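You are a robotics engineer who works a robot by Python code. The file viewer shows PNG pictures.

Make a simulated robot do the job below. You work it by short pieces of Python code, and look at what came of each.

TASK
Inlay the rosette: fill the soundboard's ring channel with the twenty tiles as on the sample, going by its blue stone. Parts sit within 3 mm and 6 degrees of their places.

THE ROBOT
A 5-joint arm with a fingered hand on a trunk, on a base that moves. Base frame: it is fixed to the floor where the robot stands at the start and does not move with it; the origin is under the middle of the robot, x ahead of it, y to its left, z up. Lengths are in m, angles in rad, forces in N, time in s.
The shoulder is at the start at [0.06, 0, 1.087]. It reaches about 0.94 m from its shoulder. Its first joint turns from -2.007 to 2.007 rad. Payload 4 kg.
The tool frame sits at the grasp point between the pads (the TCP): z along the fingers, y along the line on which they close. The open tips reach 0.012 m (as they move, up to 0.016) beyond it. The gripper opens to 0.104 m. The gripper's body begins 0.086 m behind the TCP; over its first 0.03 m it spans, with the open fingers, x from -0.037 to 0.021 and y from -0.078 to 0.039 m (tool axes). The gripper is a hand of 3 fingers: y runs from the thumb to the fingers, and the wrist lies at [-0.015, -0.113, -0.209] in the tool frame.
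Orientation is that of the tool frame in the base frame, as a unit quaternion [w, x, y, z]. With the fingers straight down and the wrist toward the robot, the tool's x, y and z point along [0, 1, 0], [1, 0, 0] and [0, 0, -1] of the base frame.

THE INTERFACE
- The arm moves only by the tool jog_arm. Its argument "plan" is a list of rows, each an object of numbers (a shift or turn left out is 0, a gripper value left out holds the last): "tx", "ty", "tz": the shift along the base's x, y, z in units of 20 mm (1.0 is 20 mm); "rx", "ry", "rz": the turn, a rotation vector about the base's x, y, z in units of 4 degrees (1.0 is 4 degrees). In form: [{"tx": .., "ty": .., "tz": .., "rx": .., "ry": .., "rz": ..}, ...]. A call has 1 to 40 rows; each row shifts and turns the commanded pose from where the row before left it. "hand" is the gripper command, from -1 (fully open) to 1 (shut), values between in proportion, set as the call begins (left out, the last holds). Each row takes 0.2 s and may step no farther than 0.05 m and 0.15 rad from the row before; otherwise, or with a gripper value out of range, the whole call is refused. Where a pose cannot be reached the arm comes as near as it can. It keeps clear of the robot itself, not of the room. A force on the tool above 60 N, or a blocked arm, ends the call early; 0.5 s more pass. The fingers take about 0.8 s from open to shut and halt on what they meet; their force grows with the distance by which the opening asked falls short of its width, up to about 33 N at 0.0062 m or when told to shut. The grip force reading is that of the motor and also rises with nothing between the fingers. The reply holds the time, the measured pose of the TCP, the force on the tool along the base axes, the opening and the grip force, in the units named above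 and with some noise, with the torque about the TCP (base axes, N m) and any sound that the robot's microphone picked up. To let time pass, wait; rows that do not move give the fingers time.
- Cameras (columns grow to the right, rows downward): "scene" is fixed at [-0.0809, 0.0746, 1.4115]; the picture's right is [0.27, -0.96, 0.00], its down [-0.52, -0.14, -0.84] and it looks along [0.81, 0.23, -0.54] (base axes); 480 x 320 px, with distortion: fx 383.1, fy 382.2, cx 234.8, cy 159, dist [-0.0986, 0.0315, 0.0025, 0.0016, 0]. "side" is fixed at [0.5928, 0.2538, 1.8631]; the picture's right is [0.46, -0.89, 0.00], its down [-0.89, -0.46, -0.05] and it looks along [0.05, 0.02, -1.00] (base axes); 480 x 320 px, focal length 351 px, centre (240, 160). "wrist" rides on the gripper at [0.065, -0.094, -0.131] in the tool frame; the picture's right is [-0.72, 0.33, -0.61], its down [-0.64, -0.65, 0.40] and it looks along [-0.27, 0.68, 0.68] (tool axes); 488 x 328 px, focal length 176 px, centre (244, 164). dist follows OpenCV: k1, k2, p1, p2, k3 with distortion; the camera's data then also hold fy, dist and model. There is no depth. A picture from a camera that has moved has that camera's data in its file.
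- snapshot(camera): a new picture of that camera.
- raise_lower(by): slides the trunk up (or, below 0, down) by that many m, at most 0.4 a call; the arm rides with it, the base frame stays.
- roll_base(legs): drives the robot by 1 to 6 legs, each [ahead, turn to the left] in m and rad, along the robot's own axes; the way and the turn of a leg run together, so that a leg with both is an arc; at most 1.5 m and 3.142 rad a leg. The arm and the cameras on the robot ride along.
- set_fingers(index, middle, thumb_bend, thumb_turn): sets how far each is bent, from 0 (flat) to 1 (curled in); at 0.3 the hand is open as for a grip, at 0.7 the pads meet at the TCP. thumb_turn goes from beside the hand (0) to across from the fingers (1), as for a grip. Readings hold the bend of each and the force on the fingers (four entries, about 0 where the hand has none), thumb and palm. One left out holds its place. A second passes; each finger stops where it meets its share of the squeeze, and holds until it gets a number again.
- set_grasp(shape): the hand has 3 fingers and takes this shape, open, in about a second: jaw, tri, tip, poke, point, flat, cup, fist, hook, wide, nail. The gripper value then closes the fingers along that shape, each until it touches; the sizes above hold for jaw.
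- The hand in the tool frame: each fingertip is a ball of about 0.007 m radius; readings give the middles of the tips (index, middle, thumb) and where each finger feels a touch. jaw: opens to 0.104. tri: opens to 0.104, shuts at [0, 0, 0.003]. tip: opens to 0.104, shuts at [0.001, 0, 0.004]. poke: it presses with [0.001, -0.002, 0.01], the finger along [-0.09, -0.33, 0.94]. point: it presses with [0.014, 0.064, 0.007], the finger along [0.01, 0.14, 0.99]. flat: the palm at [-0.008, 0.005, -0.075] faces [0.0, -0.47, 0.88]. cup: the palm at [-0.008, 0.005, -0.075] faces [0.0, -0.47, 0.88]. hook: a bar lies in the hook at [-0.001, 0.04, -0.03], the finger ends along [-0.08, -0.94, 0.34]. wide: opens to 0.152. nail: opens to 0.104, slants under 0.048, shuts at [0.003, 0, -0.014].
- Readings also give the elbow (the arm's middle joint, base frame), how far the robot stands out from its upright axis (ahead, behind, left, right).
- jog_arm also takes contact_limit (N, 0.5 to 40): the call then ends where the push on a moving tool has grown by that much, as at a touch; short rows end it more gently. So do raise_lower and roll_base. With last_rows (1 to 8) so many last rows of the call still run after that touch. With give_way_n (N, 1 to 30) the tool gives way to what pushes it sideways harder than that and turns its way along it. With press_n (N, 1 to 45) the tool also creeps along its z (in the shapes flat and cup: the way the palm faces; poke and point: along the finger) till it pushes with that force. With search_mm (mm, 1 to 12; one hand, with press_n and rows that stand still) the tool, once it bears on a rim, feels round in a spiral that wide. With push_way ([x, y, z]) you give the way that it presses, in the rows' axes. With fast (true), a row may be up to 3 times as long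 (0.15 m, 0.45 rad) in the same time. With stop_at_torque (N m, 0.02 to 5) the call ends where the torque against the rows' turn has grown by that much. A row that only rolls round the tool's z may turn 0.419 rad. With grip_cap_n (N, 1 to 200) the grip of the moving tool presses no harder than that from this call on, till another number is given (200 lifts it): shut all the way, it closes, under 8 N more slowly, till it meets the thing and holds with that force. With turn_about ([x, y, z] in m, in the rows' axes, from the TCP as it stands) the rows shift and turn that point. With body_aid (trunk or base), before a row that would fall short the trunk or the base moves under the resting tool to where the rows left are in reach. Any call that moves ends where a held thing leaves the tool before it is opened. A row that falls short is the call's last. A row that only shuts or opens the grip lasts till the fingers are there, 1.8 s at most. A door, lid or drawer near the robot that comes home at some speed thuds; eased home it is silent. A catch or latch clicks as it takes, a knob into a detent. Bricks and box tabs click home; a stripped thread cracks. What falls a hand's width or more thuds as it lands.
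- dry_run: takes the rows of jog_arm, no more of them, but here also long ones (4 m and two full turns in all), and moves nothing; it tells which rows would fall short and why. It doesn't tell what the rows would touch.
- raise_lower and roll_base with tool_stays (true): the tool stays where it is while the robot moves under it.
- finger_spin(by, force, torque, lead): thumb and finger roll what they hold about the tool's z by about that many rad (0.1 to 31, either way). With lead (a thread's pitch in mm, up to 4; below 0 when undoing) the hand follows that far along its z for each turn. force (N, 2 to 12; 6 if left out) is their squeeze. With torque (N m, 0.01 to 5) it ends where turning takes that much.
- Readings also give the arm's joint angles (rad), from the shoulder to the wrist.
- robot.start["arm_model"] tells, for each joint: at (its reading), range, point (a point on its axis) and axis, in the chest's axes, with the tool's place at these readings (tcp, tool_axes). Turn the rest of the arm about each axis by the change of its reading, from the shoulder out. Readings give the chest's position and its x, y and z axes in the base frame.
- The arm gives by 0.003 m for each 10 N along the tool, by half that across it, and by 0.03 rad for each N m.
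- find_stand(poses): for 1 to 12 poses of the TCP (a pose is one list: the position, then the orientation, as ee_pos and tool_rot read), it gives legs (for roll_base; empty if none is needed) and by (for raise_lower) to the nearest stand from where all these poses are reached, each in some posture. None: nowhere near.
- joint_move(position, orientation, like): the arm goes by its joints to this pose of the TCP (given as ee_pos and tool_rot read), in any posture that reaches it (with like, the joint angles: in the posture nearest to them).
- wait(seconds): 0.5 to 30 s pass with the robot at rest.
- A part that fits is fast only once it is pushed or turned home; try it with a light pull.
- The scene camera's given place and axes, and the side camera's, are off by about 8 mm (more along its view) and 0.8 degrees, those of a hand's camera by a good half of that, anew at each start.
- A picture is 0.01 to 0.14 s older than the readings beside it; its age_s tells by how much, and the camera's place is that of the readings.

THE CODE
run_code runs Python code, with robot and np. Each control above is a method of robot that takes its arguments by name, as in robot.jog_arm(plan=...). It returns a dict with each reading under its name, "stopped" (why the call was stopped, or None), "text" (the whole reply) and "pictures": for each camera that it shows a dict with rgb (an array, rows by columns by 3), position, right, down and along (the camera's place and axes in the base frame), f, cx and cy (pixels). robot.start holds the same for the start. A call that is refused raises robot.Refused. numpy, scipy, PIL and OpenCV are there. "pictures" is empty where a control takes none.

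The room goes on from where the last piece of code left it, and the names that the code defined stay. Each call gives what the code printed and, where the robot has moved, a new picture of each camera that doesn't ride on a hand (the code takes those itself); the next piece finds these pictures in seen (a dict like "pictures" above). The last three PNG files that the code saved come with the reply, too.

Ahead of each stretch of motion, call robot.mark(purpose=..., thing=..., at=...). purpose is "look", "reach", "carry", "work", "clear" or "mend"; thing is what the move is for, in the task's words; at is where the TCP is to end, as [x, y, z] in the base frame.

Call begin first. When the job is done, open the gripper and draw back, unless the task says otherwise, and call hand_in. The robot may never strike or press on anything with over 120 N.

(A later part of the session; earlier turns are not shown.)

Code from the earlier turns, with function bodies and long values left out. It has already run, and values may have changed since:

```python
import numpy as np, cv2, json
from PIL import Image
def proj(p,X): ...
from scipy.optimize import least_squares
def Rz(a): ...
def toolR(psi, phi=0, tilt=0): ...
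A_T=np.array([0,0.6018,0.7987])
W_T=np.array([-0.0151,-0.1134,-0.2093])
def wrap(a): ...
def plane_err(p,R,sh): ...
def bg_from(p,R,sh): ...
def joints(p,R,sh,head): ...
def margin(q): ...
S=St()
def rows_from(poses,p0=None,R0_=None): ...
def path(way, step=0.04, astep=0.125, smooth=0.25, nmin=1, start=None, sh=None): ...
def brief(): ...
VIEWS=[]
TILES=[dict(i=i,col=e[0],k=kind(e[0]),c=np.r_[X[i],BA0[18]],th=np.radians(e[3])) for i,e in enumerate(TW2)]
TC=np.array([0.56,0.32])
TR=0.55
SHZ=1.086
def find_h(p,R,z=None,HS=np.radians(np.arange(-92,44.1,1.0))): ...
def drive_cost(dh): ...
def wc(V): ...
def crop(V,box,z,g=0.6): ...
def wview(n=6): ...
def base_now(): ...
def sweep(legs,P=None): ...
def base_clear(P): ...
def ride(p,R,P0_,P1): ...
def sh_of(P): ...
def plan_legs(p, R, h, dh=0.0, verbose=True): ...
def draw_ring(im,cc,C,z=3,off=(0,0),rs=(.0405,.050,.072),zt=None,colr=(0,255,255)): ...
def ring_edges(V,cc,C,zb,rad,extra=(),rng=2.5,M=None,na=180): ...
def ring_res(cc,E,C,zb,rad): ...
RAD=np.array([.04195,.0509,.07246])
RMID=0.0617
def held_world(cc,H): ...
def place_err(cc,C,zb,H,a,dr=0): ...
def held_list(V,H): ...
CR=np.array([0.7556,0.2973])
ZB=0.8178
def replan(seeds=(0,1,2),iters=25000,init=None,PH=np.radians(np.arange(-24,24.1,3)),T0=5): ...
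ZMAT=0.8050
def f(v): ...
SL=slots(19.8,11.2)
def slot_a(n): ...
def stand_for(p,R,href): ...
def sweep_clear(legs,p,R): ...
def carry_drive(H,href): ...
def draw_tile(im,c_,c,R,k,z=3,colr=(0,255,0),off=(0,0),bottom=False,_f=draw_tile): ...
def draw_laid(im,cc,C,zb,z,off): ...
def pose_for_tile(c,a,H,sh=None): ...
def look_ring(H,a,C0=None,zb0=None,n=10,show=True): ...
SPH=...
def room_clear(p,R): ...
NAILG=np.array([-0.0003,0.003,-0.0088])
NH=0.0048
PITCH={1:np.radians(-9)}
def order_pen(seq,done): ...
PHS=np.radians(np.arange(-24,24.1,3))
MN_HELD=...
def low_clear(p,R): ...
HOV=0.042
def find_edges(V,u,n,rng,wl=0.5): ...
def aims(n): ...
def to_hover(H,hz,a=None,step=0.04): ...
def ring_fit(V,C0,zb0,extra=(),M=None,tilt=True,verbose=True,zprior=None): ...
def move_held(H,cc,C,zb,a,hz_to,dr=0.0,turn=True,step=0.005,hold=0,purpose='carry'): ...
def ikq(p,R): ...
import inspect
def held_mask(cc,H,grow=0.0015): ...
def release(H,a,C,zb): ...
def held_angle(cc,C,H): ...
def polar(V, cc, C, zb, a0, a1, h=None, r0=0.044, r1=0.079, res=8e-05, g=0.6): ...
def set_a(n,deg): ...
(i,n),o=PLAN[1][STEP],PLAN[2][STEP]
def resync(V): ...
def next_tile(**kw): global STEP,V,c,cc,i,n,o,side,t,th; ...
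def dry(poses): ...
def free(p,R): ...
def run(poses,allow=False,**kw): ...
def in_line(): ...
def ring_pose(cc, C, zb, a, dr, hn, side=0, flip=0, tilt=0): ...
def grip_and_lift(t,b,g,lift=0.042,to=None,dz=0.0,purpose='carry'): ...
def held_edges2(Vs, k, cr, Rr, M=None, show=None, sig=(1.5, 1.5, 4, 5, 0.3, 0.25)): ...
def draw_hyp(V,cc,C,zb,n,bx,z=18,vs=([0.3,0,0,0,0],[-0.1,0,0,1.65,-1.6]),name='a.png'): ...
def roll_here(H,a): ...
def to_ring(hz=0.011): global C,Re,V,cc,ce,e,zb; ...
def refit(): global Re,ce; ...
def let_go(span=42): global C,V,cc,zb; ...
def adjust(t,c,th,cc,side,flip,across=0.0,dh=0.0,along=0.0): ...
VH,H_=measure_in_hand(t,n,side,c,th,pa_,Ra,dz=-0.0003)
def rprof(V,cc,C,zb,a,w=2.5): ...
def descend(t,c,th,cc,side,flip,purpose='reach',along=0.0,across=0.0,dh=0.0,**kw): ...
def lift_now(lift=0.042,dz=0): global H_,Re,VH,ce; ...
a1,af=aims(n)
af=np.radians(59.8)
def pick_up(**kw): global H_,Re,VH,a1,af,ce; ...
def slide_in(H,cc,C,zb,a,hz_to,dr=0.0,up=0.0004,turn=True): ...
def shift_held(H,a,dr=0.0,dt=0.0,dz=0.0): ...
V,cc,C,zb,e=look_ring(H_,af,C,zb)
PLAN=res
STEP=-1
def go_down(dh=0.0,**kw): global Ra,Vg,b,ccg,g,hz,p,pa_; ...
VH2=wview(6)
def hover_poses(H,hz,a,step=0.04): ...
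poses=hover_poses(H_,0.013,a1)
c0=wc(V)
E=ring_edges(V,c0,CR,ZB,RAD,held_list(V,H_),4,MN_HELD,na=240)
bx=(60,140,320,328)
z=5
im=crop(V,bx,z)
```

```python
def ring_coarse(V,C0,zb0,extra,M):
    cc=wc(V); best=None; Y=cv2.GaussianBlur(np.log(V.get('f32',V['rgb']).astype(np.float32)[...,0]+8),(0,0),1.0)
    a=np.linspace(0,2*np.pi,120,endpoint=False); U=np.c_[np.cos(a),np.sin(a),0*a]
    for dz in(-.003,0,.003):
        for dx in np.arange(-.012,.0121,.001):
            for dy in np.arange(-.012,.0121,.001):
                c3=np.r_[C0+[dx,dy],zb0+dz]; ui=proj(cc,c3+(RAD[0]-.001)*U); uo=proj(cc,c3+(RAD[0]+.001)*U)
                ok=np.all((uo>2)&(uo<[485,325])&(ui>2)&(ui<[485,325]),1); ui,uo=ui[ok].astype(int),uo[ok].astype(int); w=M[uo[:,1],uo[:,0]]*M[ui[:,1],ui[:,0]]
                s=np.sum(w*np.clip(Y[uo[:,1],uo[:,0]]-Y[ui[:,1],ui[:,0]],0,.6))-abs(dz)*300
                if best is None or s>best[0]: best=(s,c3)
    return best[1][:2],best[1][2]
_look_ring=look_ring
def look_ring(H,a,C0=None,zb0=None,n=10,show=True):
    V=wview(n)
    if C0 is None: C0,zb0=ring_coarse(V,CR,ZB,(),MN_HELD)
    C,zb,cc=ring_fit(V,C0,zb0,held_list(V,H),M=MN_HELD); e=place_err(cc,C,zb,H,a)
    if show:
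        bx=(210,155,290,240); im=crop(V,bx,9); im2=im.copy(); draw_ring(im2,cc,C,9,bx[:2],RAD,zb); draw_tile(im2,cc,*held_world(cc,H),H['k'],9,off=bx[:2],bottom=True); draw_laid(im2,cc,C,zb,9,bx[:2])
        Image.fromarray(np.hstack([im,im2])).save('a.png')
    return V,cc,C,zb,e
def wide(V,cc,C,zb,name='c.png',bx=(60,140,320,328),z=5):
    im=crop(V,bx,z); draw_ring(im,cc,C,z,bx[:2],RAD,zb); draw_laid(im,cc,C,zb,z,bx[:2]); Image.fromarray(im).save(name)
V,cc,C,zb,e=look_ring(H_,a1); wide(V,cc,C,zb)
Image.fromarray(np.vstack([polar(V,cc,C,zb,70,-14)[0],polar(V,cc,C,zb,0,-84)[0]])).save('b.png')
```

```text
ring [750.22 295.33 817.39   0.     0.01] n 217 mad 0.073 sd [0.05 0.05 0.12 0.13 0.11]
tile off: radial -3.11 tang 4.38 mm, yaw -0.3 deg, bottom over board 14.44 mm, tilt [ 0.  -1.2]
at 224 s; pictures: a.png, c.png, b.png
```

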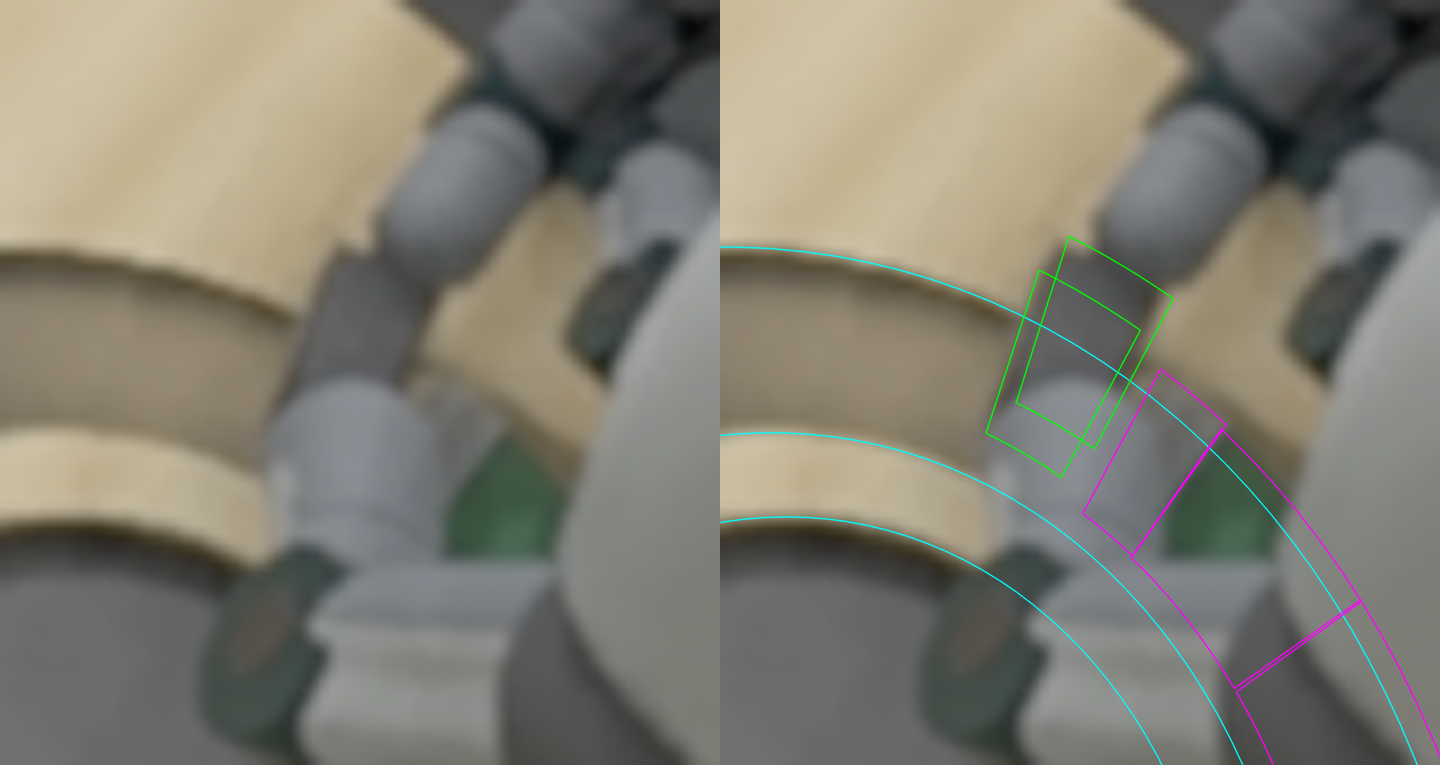

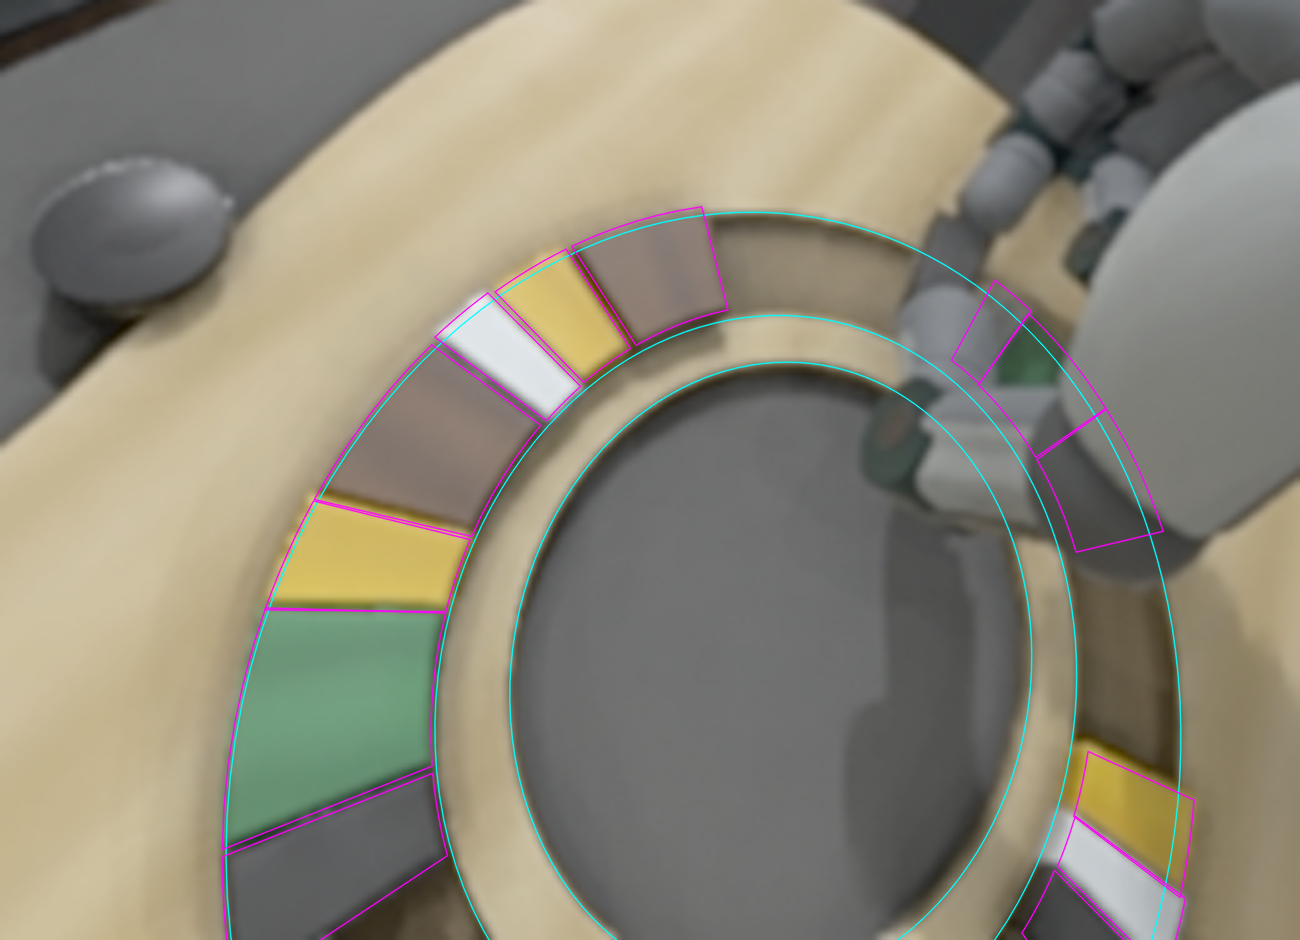

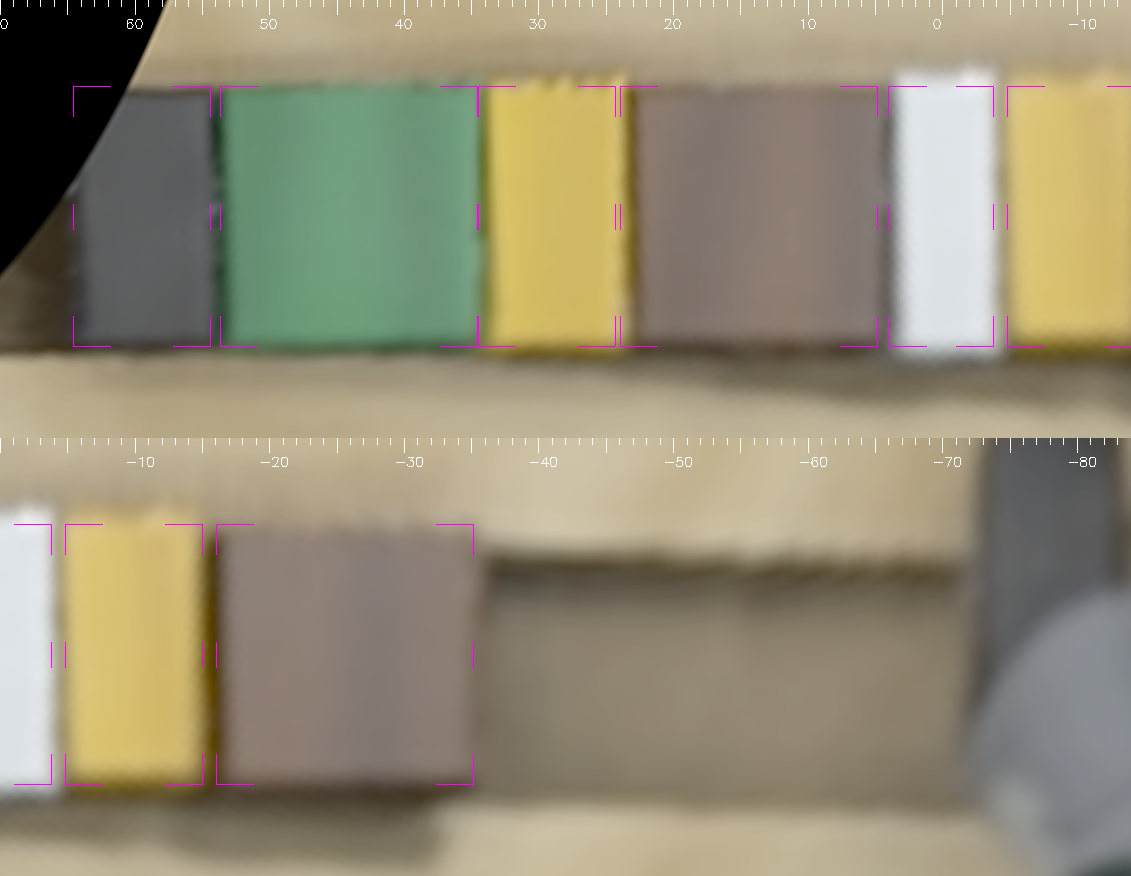

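```python
set_a(6,-25.9); set_a(3,28.9); set_a(2,44.0); set_a(1,59.3); set_a(4,13.9)
move_held(H_,cc,C,zb,a1+0.0005/RMID,0.0023); V,cc,C,zb,e=look_ring(H_,af,C,zb)
```

```text
tile off: radial -3.08 tang 3.91 mm, yaw -0.7 deg, bottom over board 14.44 mm, tilt [ 0.  -1.2]
moved 4 rows; F [-1.   0.7 -0.6] [6.3, 0.1, 0.0, 0.0, 6.4, 0.0] [[0.003, 0.0141, -0.0135], [0.0018, -0.0175, -0.0142]] [[-0.0013, 0.0093, -0.0077], None, [-0.0019, -0.0125, -0.0071]]
ring [750.45 295.91 818.17  -0.36   0.05] n 213 mad 0.077 sd [0.04 0.04 0.14 0.19 0.12]
tile off: radial 1.88 tang 2.40 mm, yaw 1.9 deg, bottom over board 2.95 mm, tilt [ 0.3 -1.3]
at 225 s; pictures: scene, side, a.png
```

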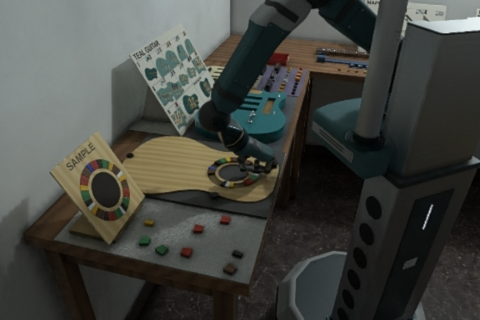

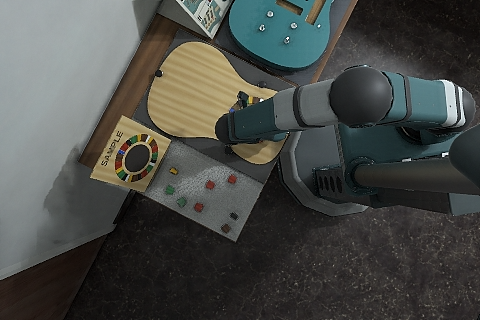

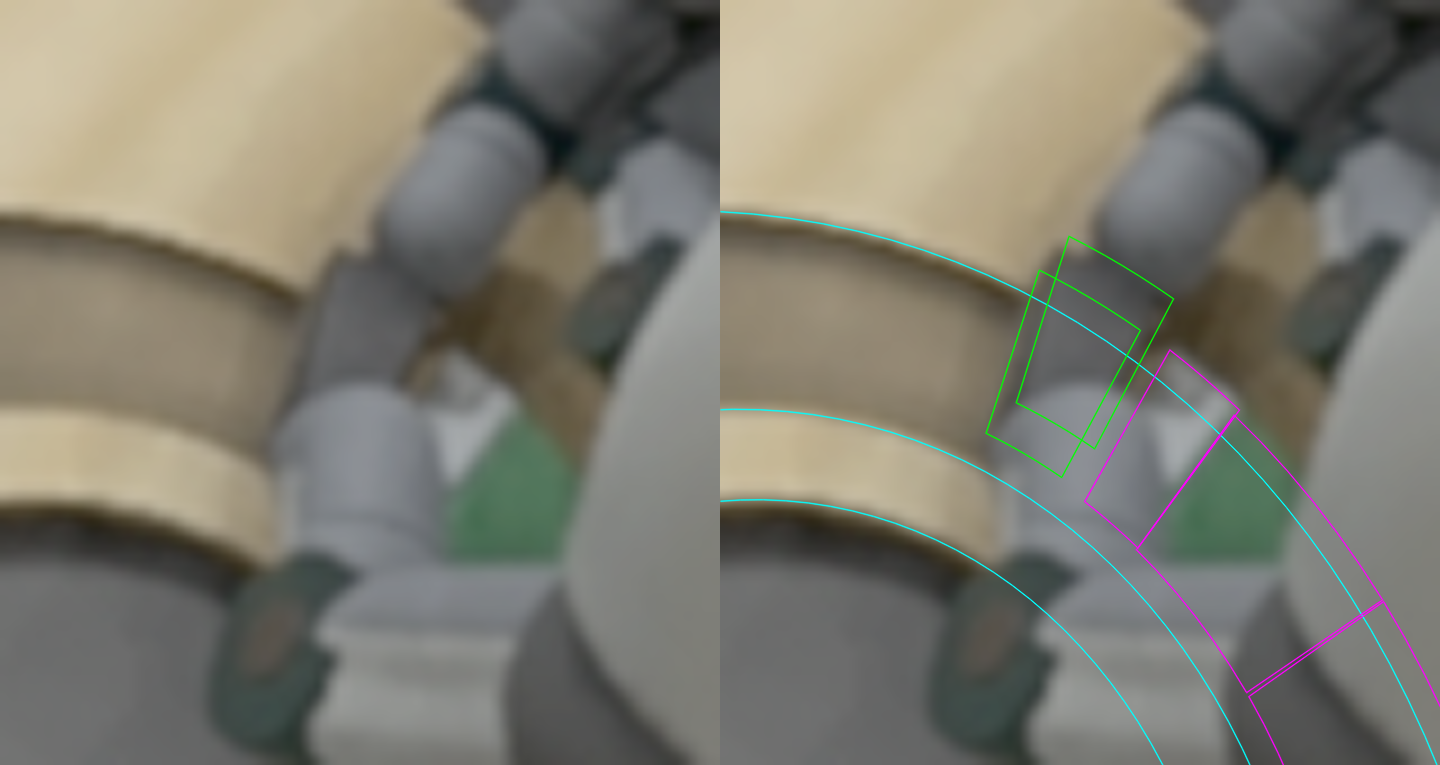

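```python
H_['cr'][0]-=0.0003; H_['cr'][1]=0.0013; H_['Rr']=H_['Rr']@Rz(np.radians(1.3))
move_held(H_,cc,C,zb,af,0.0009); V,cc,C,zb,e=look_ring(H_,af,C,zb)
```

```text
tile off: radial 1.69 tang 2.10 mm, yaw 3.2 deg, bottom over board 2.88 mm, tilt [ 0.2 -1.3]
moved 3 rows; F [-0.4  0.1  0.4] [6.2, 0.0, 0.1, 0.1, 6.2, 0.0] [[0.0033, 0.0148, -0.0126], [0.0004, -0.0168, -0.0149]] [[-0.001, 0.01, -0.008], None, [-0.0011, -0.0115, -0.0083]]
ring [750.18 296.39 817.09  -0.39   0.15] n 197 mad 0.075 sd [0.04 0.04 0.14 0.2  0.16]
tile off: radial 0.44 tang 0.14 mm, yaw -0.1 deg, bottom over board 0.55 mm, tilt [0.5 1.9]
at 226 s; pictures: scene, side, a.png
```

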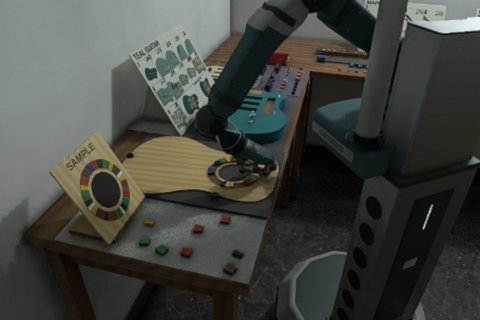

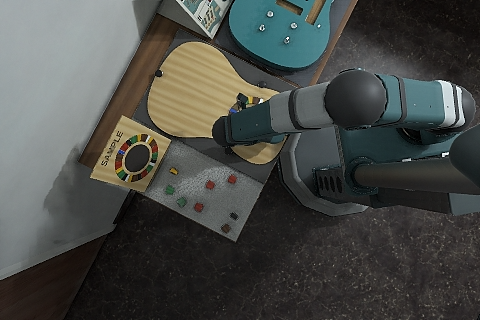

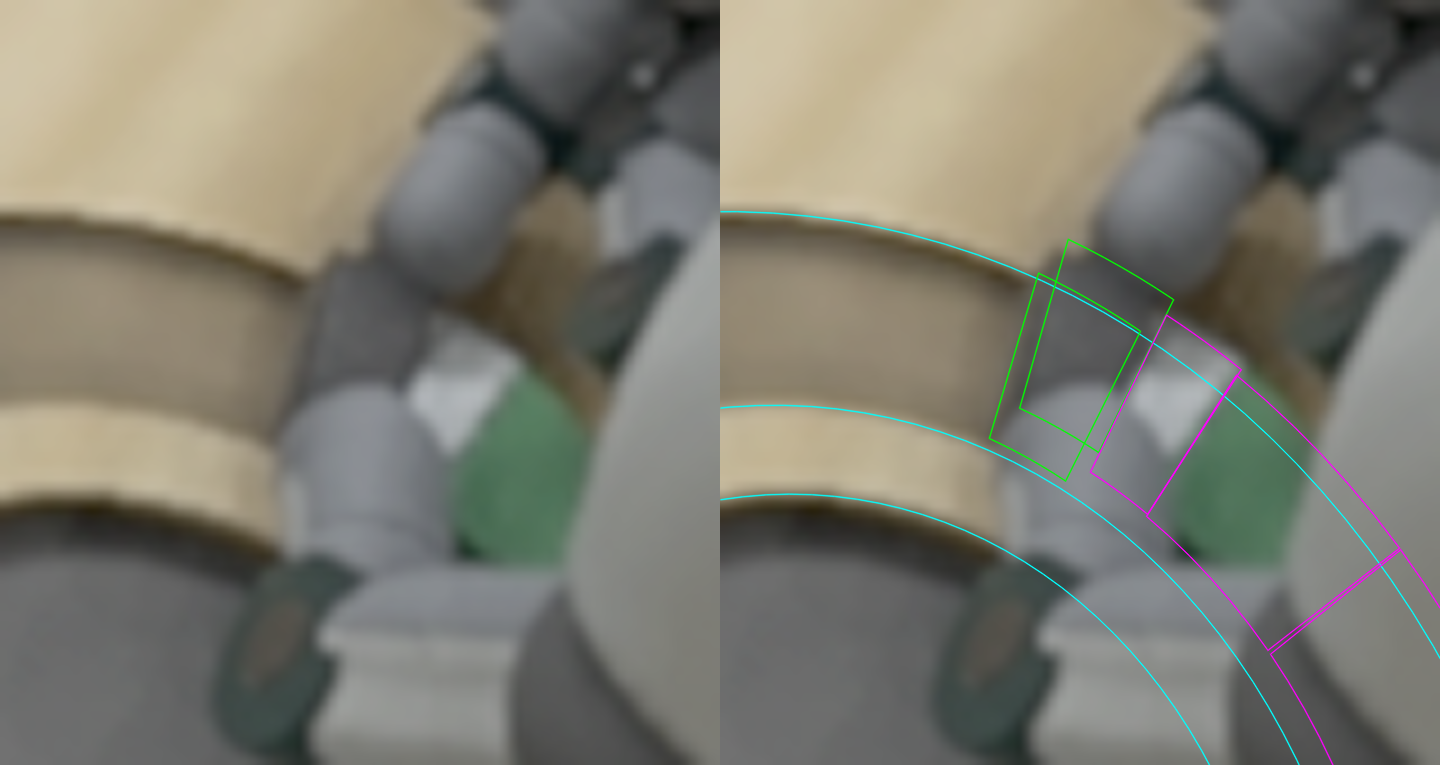

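```python
H_['cr'][0]-=0.0004; H_['cr'][1]=0.0012; H_['Rr']=H_['Rr']@Rz(np.radians(1.5))
move_held(H_,cc,C,zb,af,-0.002); V,cc,C,zb,e=look_ring(H_,af,C,zb)
```

```text
tile off: radial 0.34 tang -0.24 mm, yaw 1.4 deg, bottom over board 0.43 mm, tilt [0.5 1.9]
moved 3 rows; F [-0.4  0.9  0.1] [5.7, 0.1, 0.1, 0.0, 5.9, 0.0] [[0.0027, 0.0141, -0.0129], [0.0014, -0.0171, -0.0147]] [[-0.0011, 0.0092, -0.0076], None, [-0.0016, -0.0118, -0.0087]]
ring [749.76 296.18 817.34  -0.33   0.12] n 198 mad 0.073 sd [0.03 0.04 0.15 0.2  0.15]
tile off: radial 0.09 tang -0.46 mm, yaw 0.3 deg, bottom over board -2.09 mm, tilt [0.4 2.9]
at 227 s; pictures: scene, side, a.png
```

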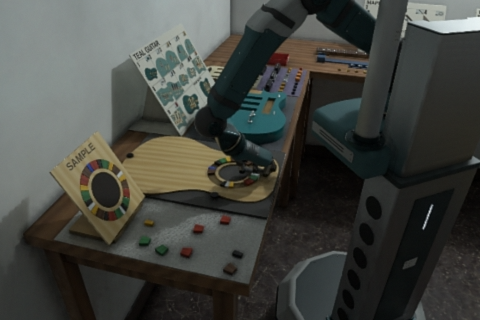

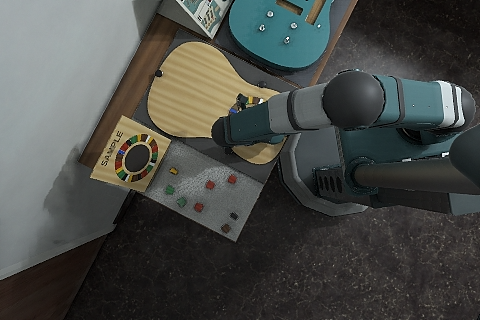

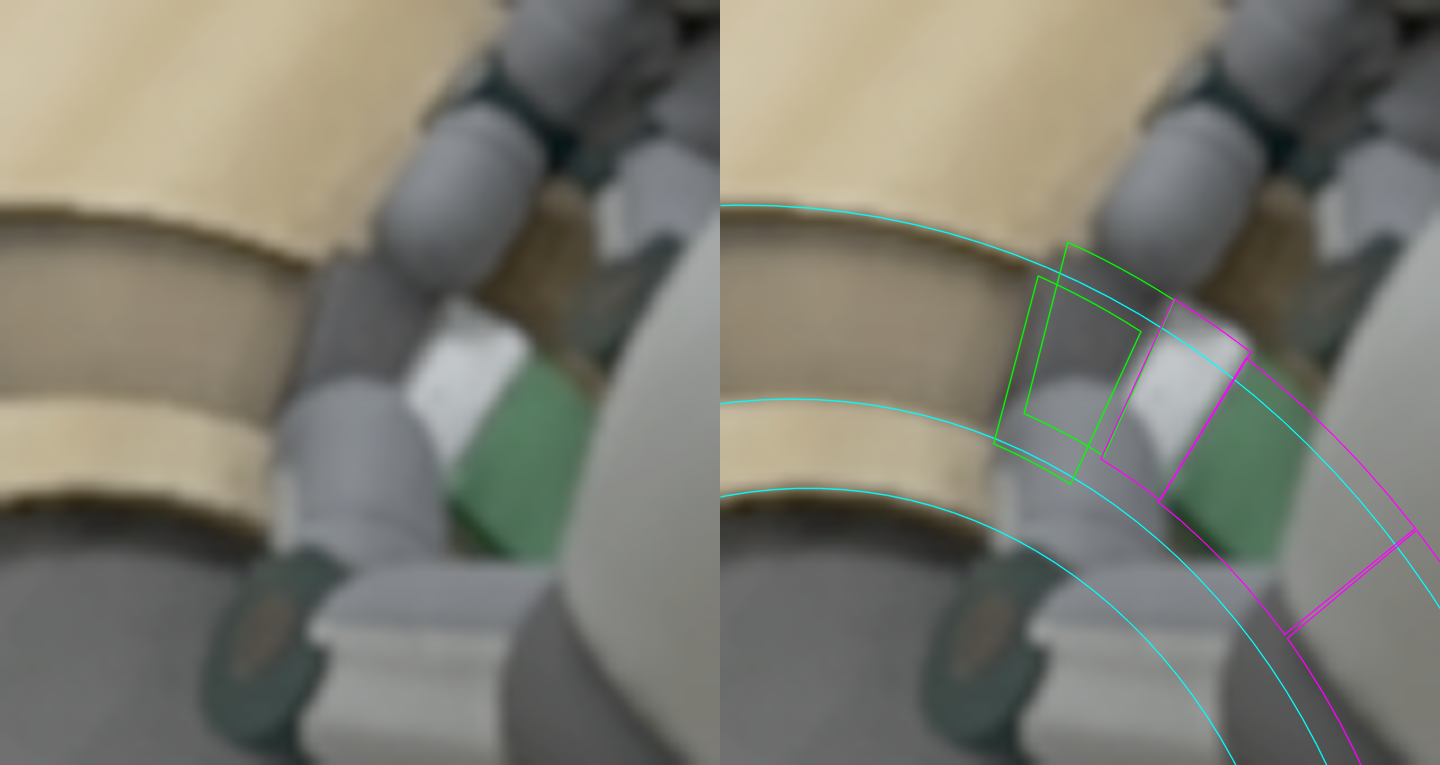

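```python
let_go()
```

```text
opened [-0.6 -0.2  0.2] [0.0, 0.1, 0.0, 0.1, 0.0, 0.1]
ring [749.74 296.13 817.39  -0.27   0.1 ] n 198 mad 0.073 sd [0.03 0.04 0.14 0.19 0.13]
laid at -80.8 (nominal -80.2)
at 228 s; pictures: scene, side, a.png, b.png
```

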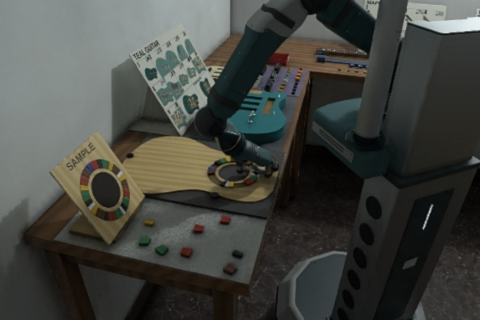

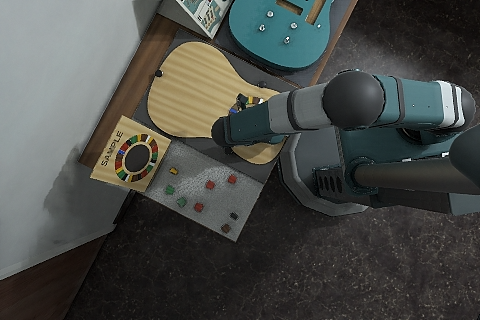

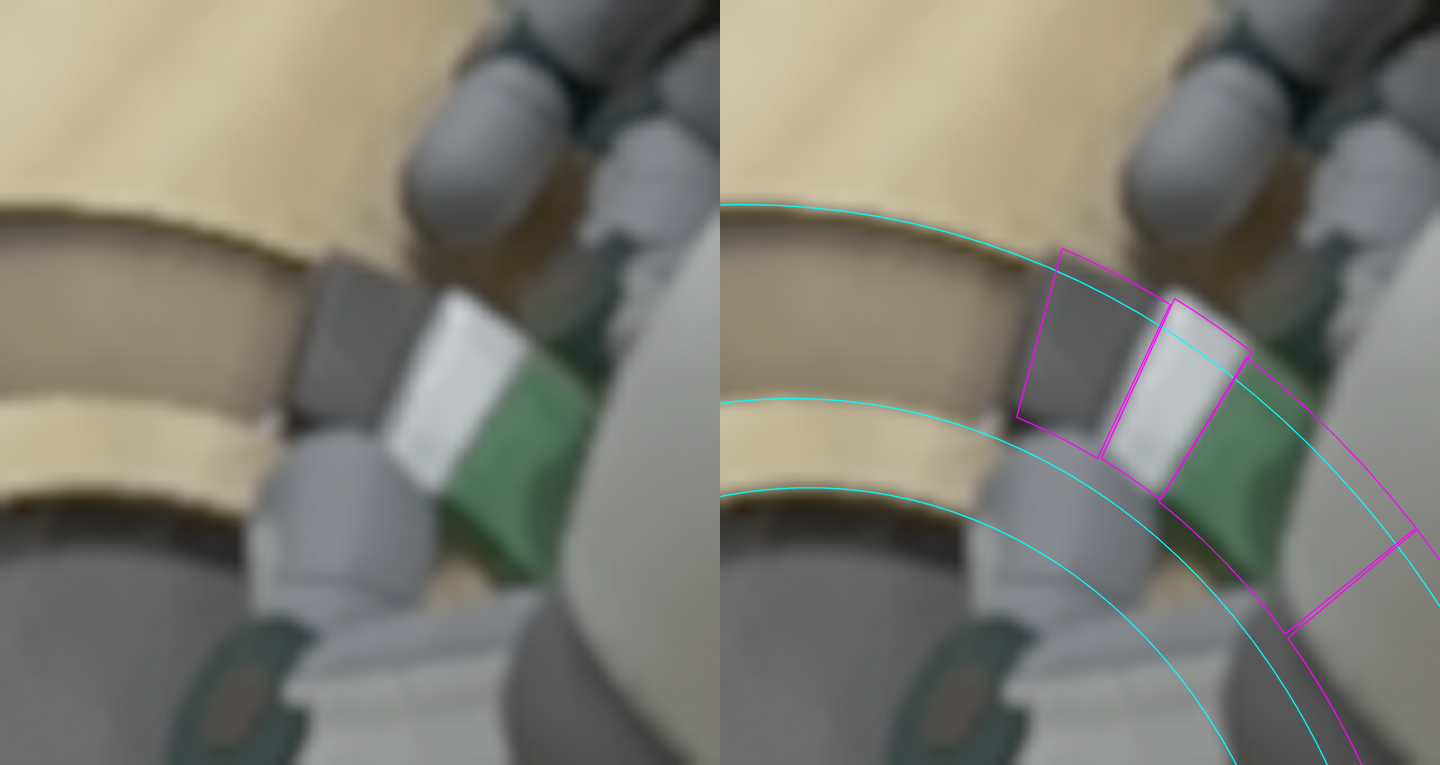

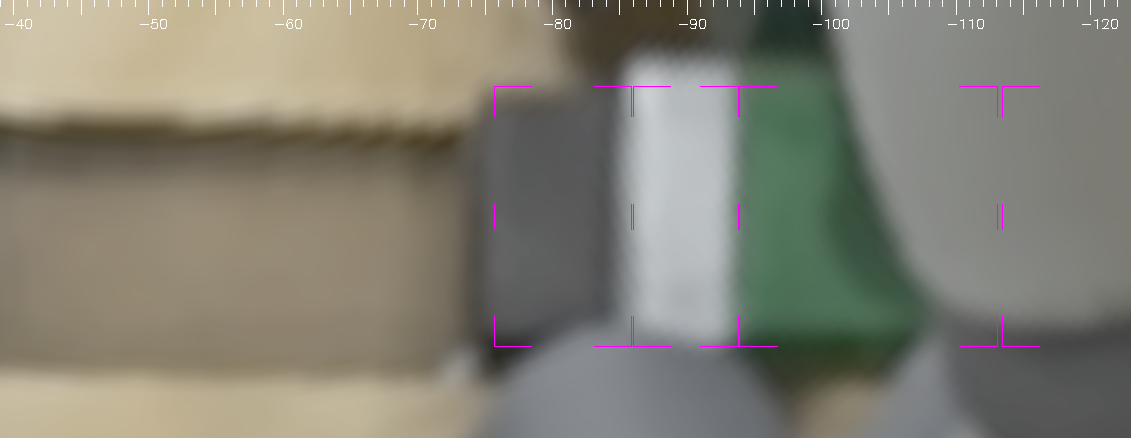

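```python
set_a(9,-80.6)
def opts(i,n,side,leans):
    t=TILES[i]; HS=np.radians(np.arange(-97,52.1,1.0))
    for ph in leans:
        R=toolR(t['th']+side*np.pi,np.radians(ph),PITCH.get(i,0)); pg=np.r_[t['c'][:2],ZMAT+NH]-R@NAILG; A=find_h(pg,R,HS=HS)
        a=slot_a(n); R2=toolR(a+side*np.pi,np.radians(ph),PITCH.get(i,0)); p2=np.r_[CR+RMID*np.array([np.cos(a),np.sin(a)]),ZB+.002]-R2@NAILG; B=find_h(p2,R2,HS=HS)
        f=lambda L:[(round(float(np.degrees(h)),1),int(fl),int(tn)) for h,fl,tn in L]
        print(ph,f(A),'room %.3f low %.3f'%(room_clear(pg,R),low_clear(pg,R)),'->',f(B),'room %.3f low %.3f'%(room_clear(p2,R2),low_clear(p2,R2)))
opts(8,7,0,(-6,-9,-11,-13,-15,-18))
```

```text
-6 [] room 0.091 low 0.019 -> [] room 0.071 low 0.029
-9 [(-30.4, 1, 1)] room 0.091 low 0.019 -> [(43.0, 1, 0)] room 0.069 low 0.029
-11 [(-32.7, 1, 1)] room 0.089 low 0.018 -> [(41.5, 1, 0)] room 0.067 low 0.028
-13 [(-34.9, 1, 1)] room 0.087 low 0.018 -> [(40.0, 1, 0)] room 0.066 low 0.028
-15 [(-37.0, 1, 1)] room 0.085 low 0.018 -> [(38.5, 1, 0)] room 0.064 low 0.028
-18 [(-40.0, 1, 1)] room 0.082 low 0.017 -> [(36.3, 1, 0)] room 0.062 low 0.027
at 228 s; pictures: none, as the robot has not moved
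```

```python
print(SPH.round(3).tolist())
PLAN[2][STEP+1]=np.array([np.radians(-34.9),np.radians(40),np.radians(-13),0,1,1,1,0])
t_=TILES[8]; o_=PLAN[2][STEP+1]; R=toolR(t_['th'],o_[2],PITCH[8]); pg=np.r_[t_['c'][:2],ZMAT+NH]-R@NAILG; p=pg+[0,0,HOV]
h,fl,turn=stand_for(pg,R,o_[0]); legs,E,cst=plan_legs(pg,R,h,np.radians(20)*turn); p0,R0_=ride(p,R,E,base_now()); print(p0,sweep_clear(legs,p0,R0_),joints(p0,R0_,S.sh,S.head).round(2),S.q.round(2),free(p0,R0_))
print([ (ride(p0,R0_,base_now(),Q)[0]+ride(p0,R0_,base_now(),Q)[1]@W_T).round(2).tolist() for Q in sweep(legs)[::3]])
```

```text
[[0.002, 0.037, -0.021, 0.008], [0.002, 0.046, -0.041, 0.01], [0.002, -0.043, -0.025, 0.012], [-0.011, 0.044, -0.035, 0.01], [0.0, -0.045, -0.06, 0.018], [0.0, 0.038, -0.07, 0.013], [-0.008, -0.055, -0.1, 0.03], [-0.008, 0.015, -0.1, 0.026], [-0.012, -0.06, -0.14, 0.045], [-0.015, -0.085, -0.175, 0.05], [-0.015, -0.113, -0.209, 0.058], [0.068, -0.102, -0.14, 0.022], [0.035, -0.1, -0.16, 0.025]]
legs [[0.0, -0.355], [-0.645, -0.536]] end [ 0.2451 -0.1309] -14.9 clear 0.040 margin 0.25 cost 3.0
[0.6563 0.3194 0.8433] 0.040568329536190745 [-1.53  0.97  1.28  1.53  2.75] [-1.49  0.83  1.76  1.24 -2.61] (False, 'row 1 (row 1: joint 5 at its end (1 is at the shoulder); short by 0.075 m and 0.524 rad; another posture of the arm reaches the last pose; with body_aid the robot looks for a place from which the rows are in reach)')
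[[0.6, 0.41, 1.06], [0.63, 0.43, 1.06], [0.67, 0.44, 1.06], [0.72, 0.46, 1.06], [0.76, 0.47, 1.06], [0.8, 0.47, 1.06], [0.74, 0.45, 1.06], [0.68, 0.44, 1.06], [0.61, 0.43, 1.06], [0.55, 0.42, 1.06], [0.48, 0.43, 1.06]]
at 228 s; pictures: scene, side
```

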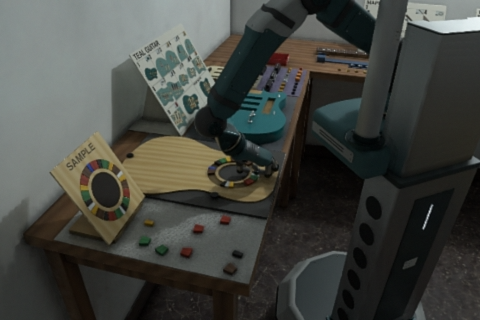

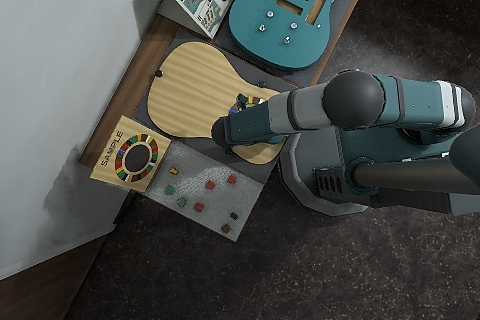

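```python
def find_h(p,R,z=None,HS=np.radians(np.arange(-92,44.1,1.0)),gm=0.06):
    w=p+R@W_T;a=R@A_T; out=[]
    if room_clear(p,R)<0.012: return out
    for dh in (0,np.radians(20)):
        sh=TC[None]+TR*np.c_[np.sin(HS),-np.cos(HS)]+0.06*np.c_[np.cos(HS+dh),np.sin(HS+dh)]
        d=w[None,:2]-sh; e=d[:,0]*a[1]-d[:,1]*a[0]
        for k in np.where(e[:-1]*e[1:]<0)[0]:
            u=e[k]/(e[k]-e[k+1]); h=HS[k]+(HS[k+1]-HS[k])*u; s_=np.r_[sh[k]+(sh[k+1]-sh[k])*u,z or SHZ]
            q=joints(p,R,s_,h+dh); q2=joints(p+[0,0,.04],R,s_,h+dh)
            if q is not None and q2 is not None and min(margin(q),margin(q2))>0.06 and q[2]>0.45 and abs(q[4])<3.0-(0.15 if z else gm): out.append((h,np.sign(q[4])*(abs(q[4])>1.8),dh>0))
        if out: break
    return out
def own_cost(o): return drive_cost(o[:,1]-o[:,0])+5*np.abs(o[:,4]-o[:,5])+1.0*(np.abs(o[:,4])+np.abs(o[:,5]))+2*(o[:,6]+o[:,7])+0.6*(np.degrees(o[:,2])/10)**2+0.3*np.clip(np.degrees(np.maximum(o[:,0],o[:,1]))-38,0,99)+0.15*np.clip(-np.degrees(np.minimum(o[:,0],o[:,1]))-85,0,99)
def seq_cost(seq,O,OC,h0,f0,ret=False):
    ph=np.array([h0]);pf=np.array([f0]);pc=np.zeros(1);back=[]
    for key in seq:
        o=O[key]
        if len(o)==0: return 1e6
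        M=pc[:,None]+drive_cost(o[None,:,0]-ph[:,None])+5*np.abs(o[None,:,4]-pf[:,None])
        back.append(M.argmin(0)); pc=M.min(0)+OC[key]; ph=o[:,1];pf=o[:,5]
    if not ret: return pc.min()
    k=pc.argmin();ch=[]
    for key,b in zip(seq[::-1],back[::-1]): ch.append(O[key][k]);k=b[k]
    return ch[::-1]
def flipped(): return float(np.sign(S.q[4])*(abs(S.q[4])>1.8))
def show_plan(res,done=()):
    print('cost',res[0],'pen',order_pen(res[1],done)); F={0:' ',1:'+',-1:'-'}
    for (i,n),o in zip(res[1],res[2]):
        print(f"tile {i:2d} {TILES[i]['col']} {np.degrees(TILES[i]['th']):4.0f} -> slot {n:2d} ({np.degrees(SL[n]['a'])%360:4.0f}) side {o[3]:.0f} lean {np.degrees(o[2]):4.0f}  h {np.degrees(o[0]):4.0f}{F[int(o[4])]}{'t' if o[6] else ' '} -> {np.degrees(o[1]):4.0f}{F[int(o[5])]}{'t' if o[7] else ' '}")
res=replan(seeds=(0,1,2,3),iters=12000,init=PLAN[1][STEP+1:],PH=PHS,T0=8)
```

```text
[np.float64(81.1), np.float64(81.1), np.float64(81.1), np.float64(81.1)]
cost 81.12213884433336 pen 0
tile 17 K   78 -> slot 12 ( 221) side 1 lean   12  h  -15-t ->  -21  
tile 10 R   95 -> slot  0 (  76) side 0 lean  -12  h  -20   ->  -18  
tile 15 R   87 -> slot 18 ( 124) side 0 lean   -9  h  -17   ->   34  
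tile  1 Y   87 -> slot 17 ( 139) side 0 lean  -15  h  -34 t ->   39  
tile  4 G  156 -> slot  8 ( 295) side 0 lean  -12  h   41   ->   25+ 
tile  8 R  271 -> slot  7 ( 315) side 0 lean  -15  h  -37+t ->   39+ 
tile 16 B   64 -> slot 13 ( 205) side 1 lean  -15  h  -53+  ->  -83  
tile  3 G   97 -> slot 16 ( 155) side 0 lean  -24  h  -42 t ->   42
at 228 s; pictures: none, as the robot has not moved
```

```python
PLAN=res; STEP=-1; PITCH[8]=0; in_line()
t_=TILES[17]; o_=PLAN[2][0]; R=toolR(t_['th']+np.pi,o_[2],0); pg=np.r_[t_['c'][:2],ZMAT+NH]-R@NAILG; p=pg+[0,0,HOV]
h,fl,turn=stand_for(pg,R,o_[0]); legs,E,cst=plan_legs(pg,R,h,np.radians(20)*turn); p0,R0_=ride(p,R,E,base_now()); print(p0,sweep_clear(legs,p0,R0_),joints(p0,R0_,S.sh,S.head).round(2),S.q.round(2),free(p0,R0_))
print([ride(p0,R0_,base_now(),Q)[0].round(2).tolist() for Q in sweep(legs)[::3]])
```

```text
0 17 K lean 12 []
1 10 R lean -12 []
2 15 R lean -9 []
3 1 Y lean -15 []
4 4 G lean -12 []
5 8 R lean -15 []
6 16 B lean -15 []
7 3 G lean -24 []
legs [[0.0, -0.355], [-0.471, -0.184]] end [ 0.4196 -0.2118] 5.2 clear 0.081 margin 0.20 cost 3.0
[0.7131 0.2698 0.8433] 0.04718375970709911 [-1.54  0.85  1.56  1.41 -2.8 ] [-1.49  0.83  1.76  1.24 -2.61] (True, None)
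[[0.71, 0.27, 0.84], [0.74, 0.28, 0.84], [0.77, 0.29, 0.84], [0.8, 0.3, 0.84], [0.83, 0.3, 0.84], [0.86, 0.3, 0.84], [0.79, 0.28, 0.84], [0.71, 0.26, 0.84], [0.63, 0.24, 0.84], [0.56, 0.23, 0.84], [0.48, 0.21, 0.84]]
at 228 s; pictures: scene, side
```

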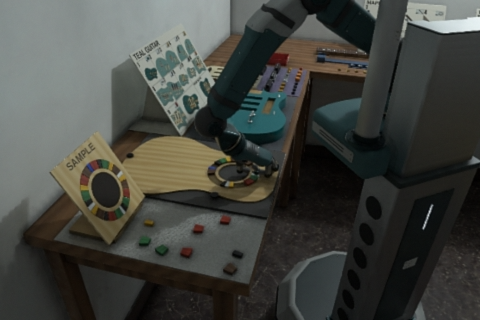

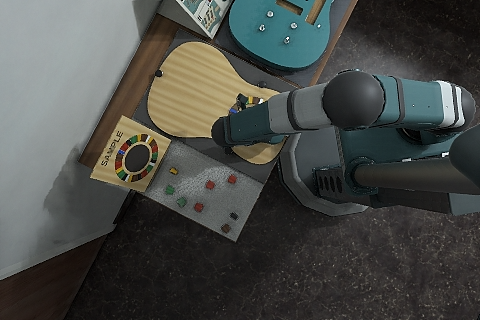

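```python
_plan_legs=plan_legs
def plan_legs(p,R,h,dh=0.0,verbose=True):
    P=base_now(); best=None; w=p+R@W_T
    def resid(legs):
        E=sweep(legs)[-1]; d=E[:2]-TC; hh=np.arctan2(d[0],-d[1]); r_=np.linalg.norm(d)-TR; s_=sh_of(E); q1=-wrap(np.arctan2(*(w[:2]-s_[:2])[::-1])-E[2])
        return np.array([plane_err(p,R,s_)/0.001,r_/(0.012 if r_<0 else 0.055),wrap(E[2]-hh)/0.25,wrap(hh-h)/0.3,max(0,-1.69-q1)/0.015,max(0,0.04-base_clear(E))/0.004])
    d=P[:2]-TC; h0=np.arctan2(d[0],-d[1]); s0=TR*(h-h0); a0_=wrap(h+dh-P[2])
    cands=[(lambda v:[(v[0],v[1])],[s0,a0_],0),(lambda v:[(0,v[2]),(v[0],v[1])],[s0,h-h0,wrap(h0-P[2])],5),(lambda v:[(v[0],v[1]),(0,v[2])],[s0,h-h0,dh],4.5),(lambda v:[(v[0]/2,v[1]),(v[0]/2,v[2])],[s0,a0_/2,a0_/2],4)]
    for mk,v0,pen in cands:
        r=least_squares(lambda v:np.r_[resid(mk(v)),[0.3*l[1] for l in mk(v)]],v0); legs=mk(r.x); sw=sweep(legs); E=sw[-1]
        cl=min(base_clear(Q) for Q in sw); q=joints(p,R,sh_of(E),E[2]); mg=margin(q)
        c=2*r.cost+pen+(100 if cl<min(0.028,base_clear(P)-0.002) else 0)+(100 if mg<0.05 or q[2]<0.6 else 0)
        if best is None or c<best[0]: best=(c,legs,E,cl,mg)
    if verbose: print('legs',np.round(best[1],3).tolist(),'end',best[2][:2],round(np.degrees(best[2][2]),1),'radius %.3f clear %.3f margin %.2f cost %.1f'%(np.linalg.norm(best[2][:2]-TC),best[3],best[4],best[0]))
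    return [[float(a),float(b)] for a,b in best[1]],best[2],best[0]
legs,E,cst=plan_legs(pg,R,h,np.radians(20)*turn); p0,R0_=ride(p,R,E,base_now()); print(p0,sweep_clear(legs,p0,R0_),joints(p0,R0_,S.sh,S.head).round(2),S.q.round(2),free(p0,R0_))
print([ride(p0,R0_,base_now(),Q)[0].round(2).tolist() for Q in sweep(legs)])
```

```text
legs [[-0.488, -0.687]] end [ 0.4232 -0.2617] -3.2 radius 0.598 clear 0.097 margin 0.10 cost 1.3
[0.6225 0.2771 0.8433] 0.15220671205282563 [-1.69  1.    1.26  1.56 -2.8 ] [-1.49  0.83  1.76  1.24 -2.61] (True, None)
[[0.62, 0.28, 0.84], [0.61, 0.27, 0.84], [0.61, 0.26, 0.84], [0.6, 0.26, 0.84], [0.59, 0.25, 0.84], [0.58, 0.25, 0.84], [0.57, 0.24, 0.84], [0.56, 0.24, 0.84], [0.55, 0.23, 0.84], [0.54, 0.23, 0.84], [0.53, 0.22, 0.84], [0.52, 0.22, 0.84], [0.51, 0.22, 0.84], [0.5, 0.22, 0.84], [0.49, 0.22, 0.84], [0.48, 0.21, 0.84]]
at 228 s; pictures: scene, side
```

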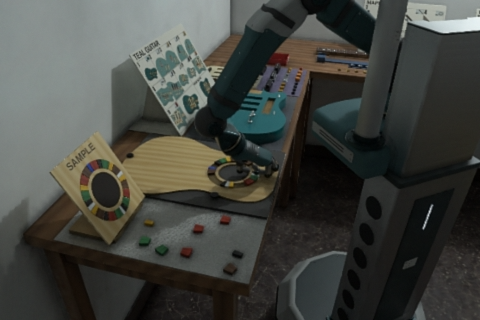

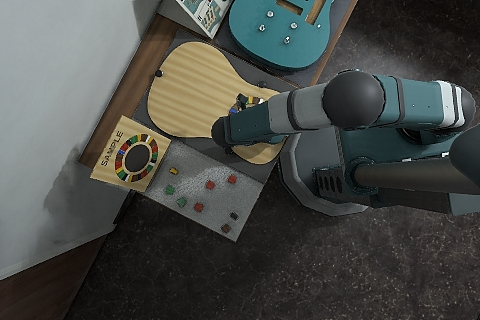

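```python
next_tile()
```

```text
tile 17 K slot 12 [-15. -21.  12.] [ 1. -1.  0.  1.  0.] h now 35.8
legs [[-0.488, -0.687]] end [ 0.4232 -0.2617] -3.2 radius 0.598 clear 0.097 margin 0.10 cost 1.3
pre-drive pose [0.6225 0.2771 0.8433] hand clearance 0.152
reach rows 6 room 0.123 low 0.045 joint margin 0.10
drove: off by mm [-11.7  -2.3] deg -0.1 stopped None
mat: shift [5.61 0.84 1.04] turn [-0.17 -0.02 -0.07] ncc 0.80 n 12264
tile moved [-0.9  0.3  0. ] 4.4 arm off [6.9 1.5 4.6]
h -14.3
at 233 s; pictures: scene, side, a.png
```

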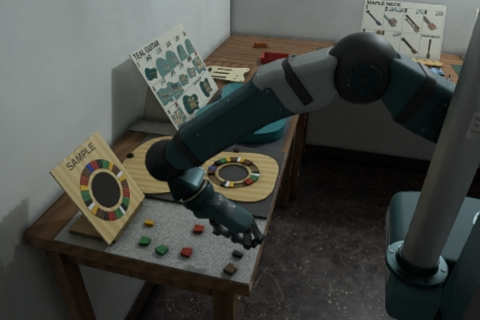

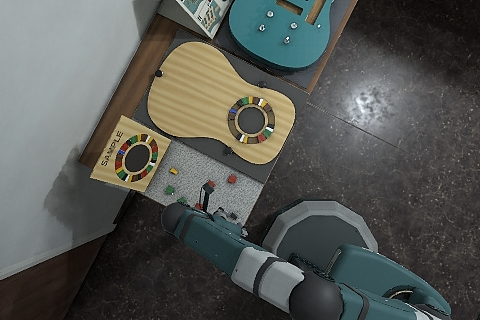

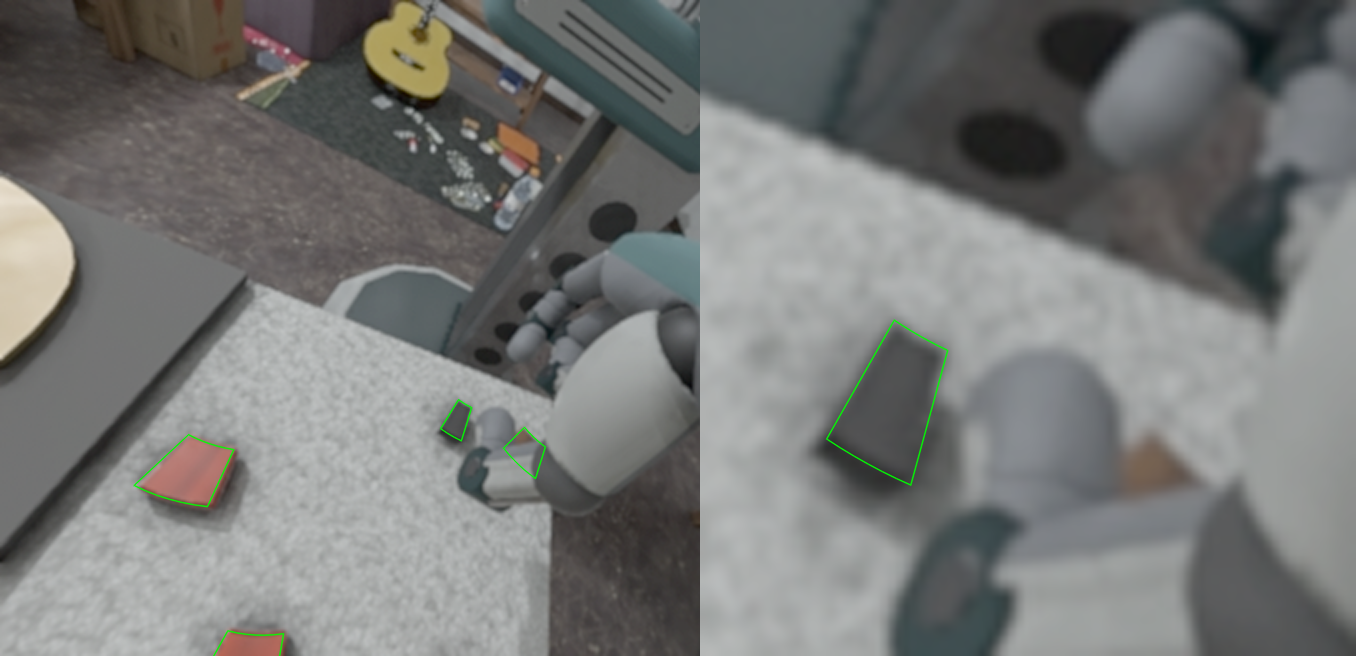

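```python
for Vv in VIEWS[-4:]: print(Vv['t'],((Vv['tp']-Vv['cp'])*1e3).round(1),((Vv['ee']-Vv['cp'])*1e3).round(1),((Vv['fk']-Vv['cp'])*1e3).round(1))
go_down(dh=-0.0007)
```

```text
226.1 [-0.8  0.7  0. ] [-0.3  0.7 -0.7] [ 1.6 -0.2 -0.7]
227.1 [-1.7  0.3  0.2] [-2.2 -0.3 -0.2] [ 1.1 -0.7 -1.2]
228.3 [-1.7  0.3  0.2] [-2.2 -0.3 -0.2] [ 1.1 -0.7 -1.2]
232.9 [1.2 0.7 3.6] [1.8 0.5 1.3] [1.6 0.3 3.1]
down rows 5 room 0.166 low 0.017 joint margin 0.10
at tile: lean 9.5 F [-0.6  1.4 -1.4] [0.0, 0.0, 0.1, 0.0, 0.1, 0.1] None
mat: shift [ 5.34  0.23 -0.81] turn [0.03 0.01 0.01] ncc 0.78 n 10363
tile from pinch: along 0.1 across -0.0 mm, yaw 0.0; nails over mat 5.09 mm
at 235 s; pictures: scene, side, a.png
```

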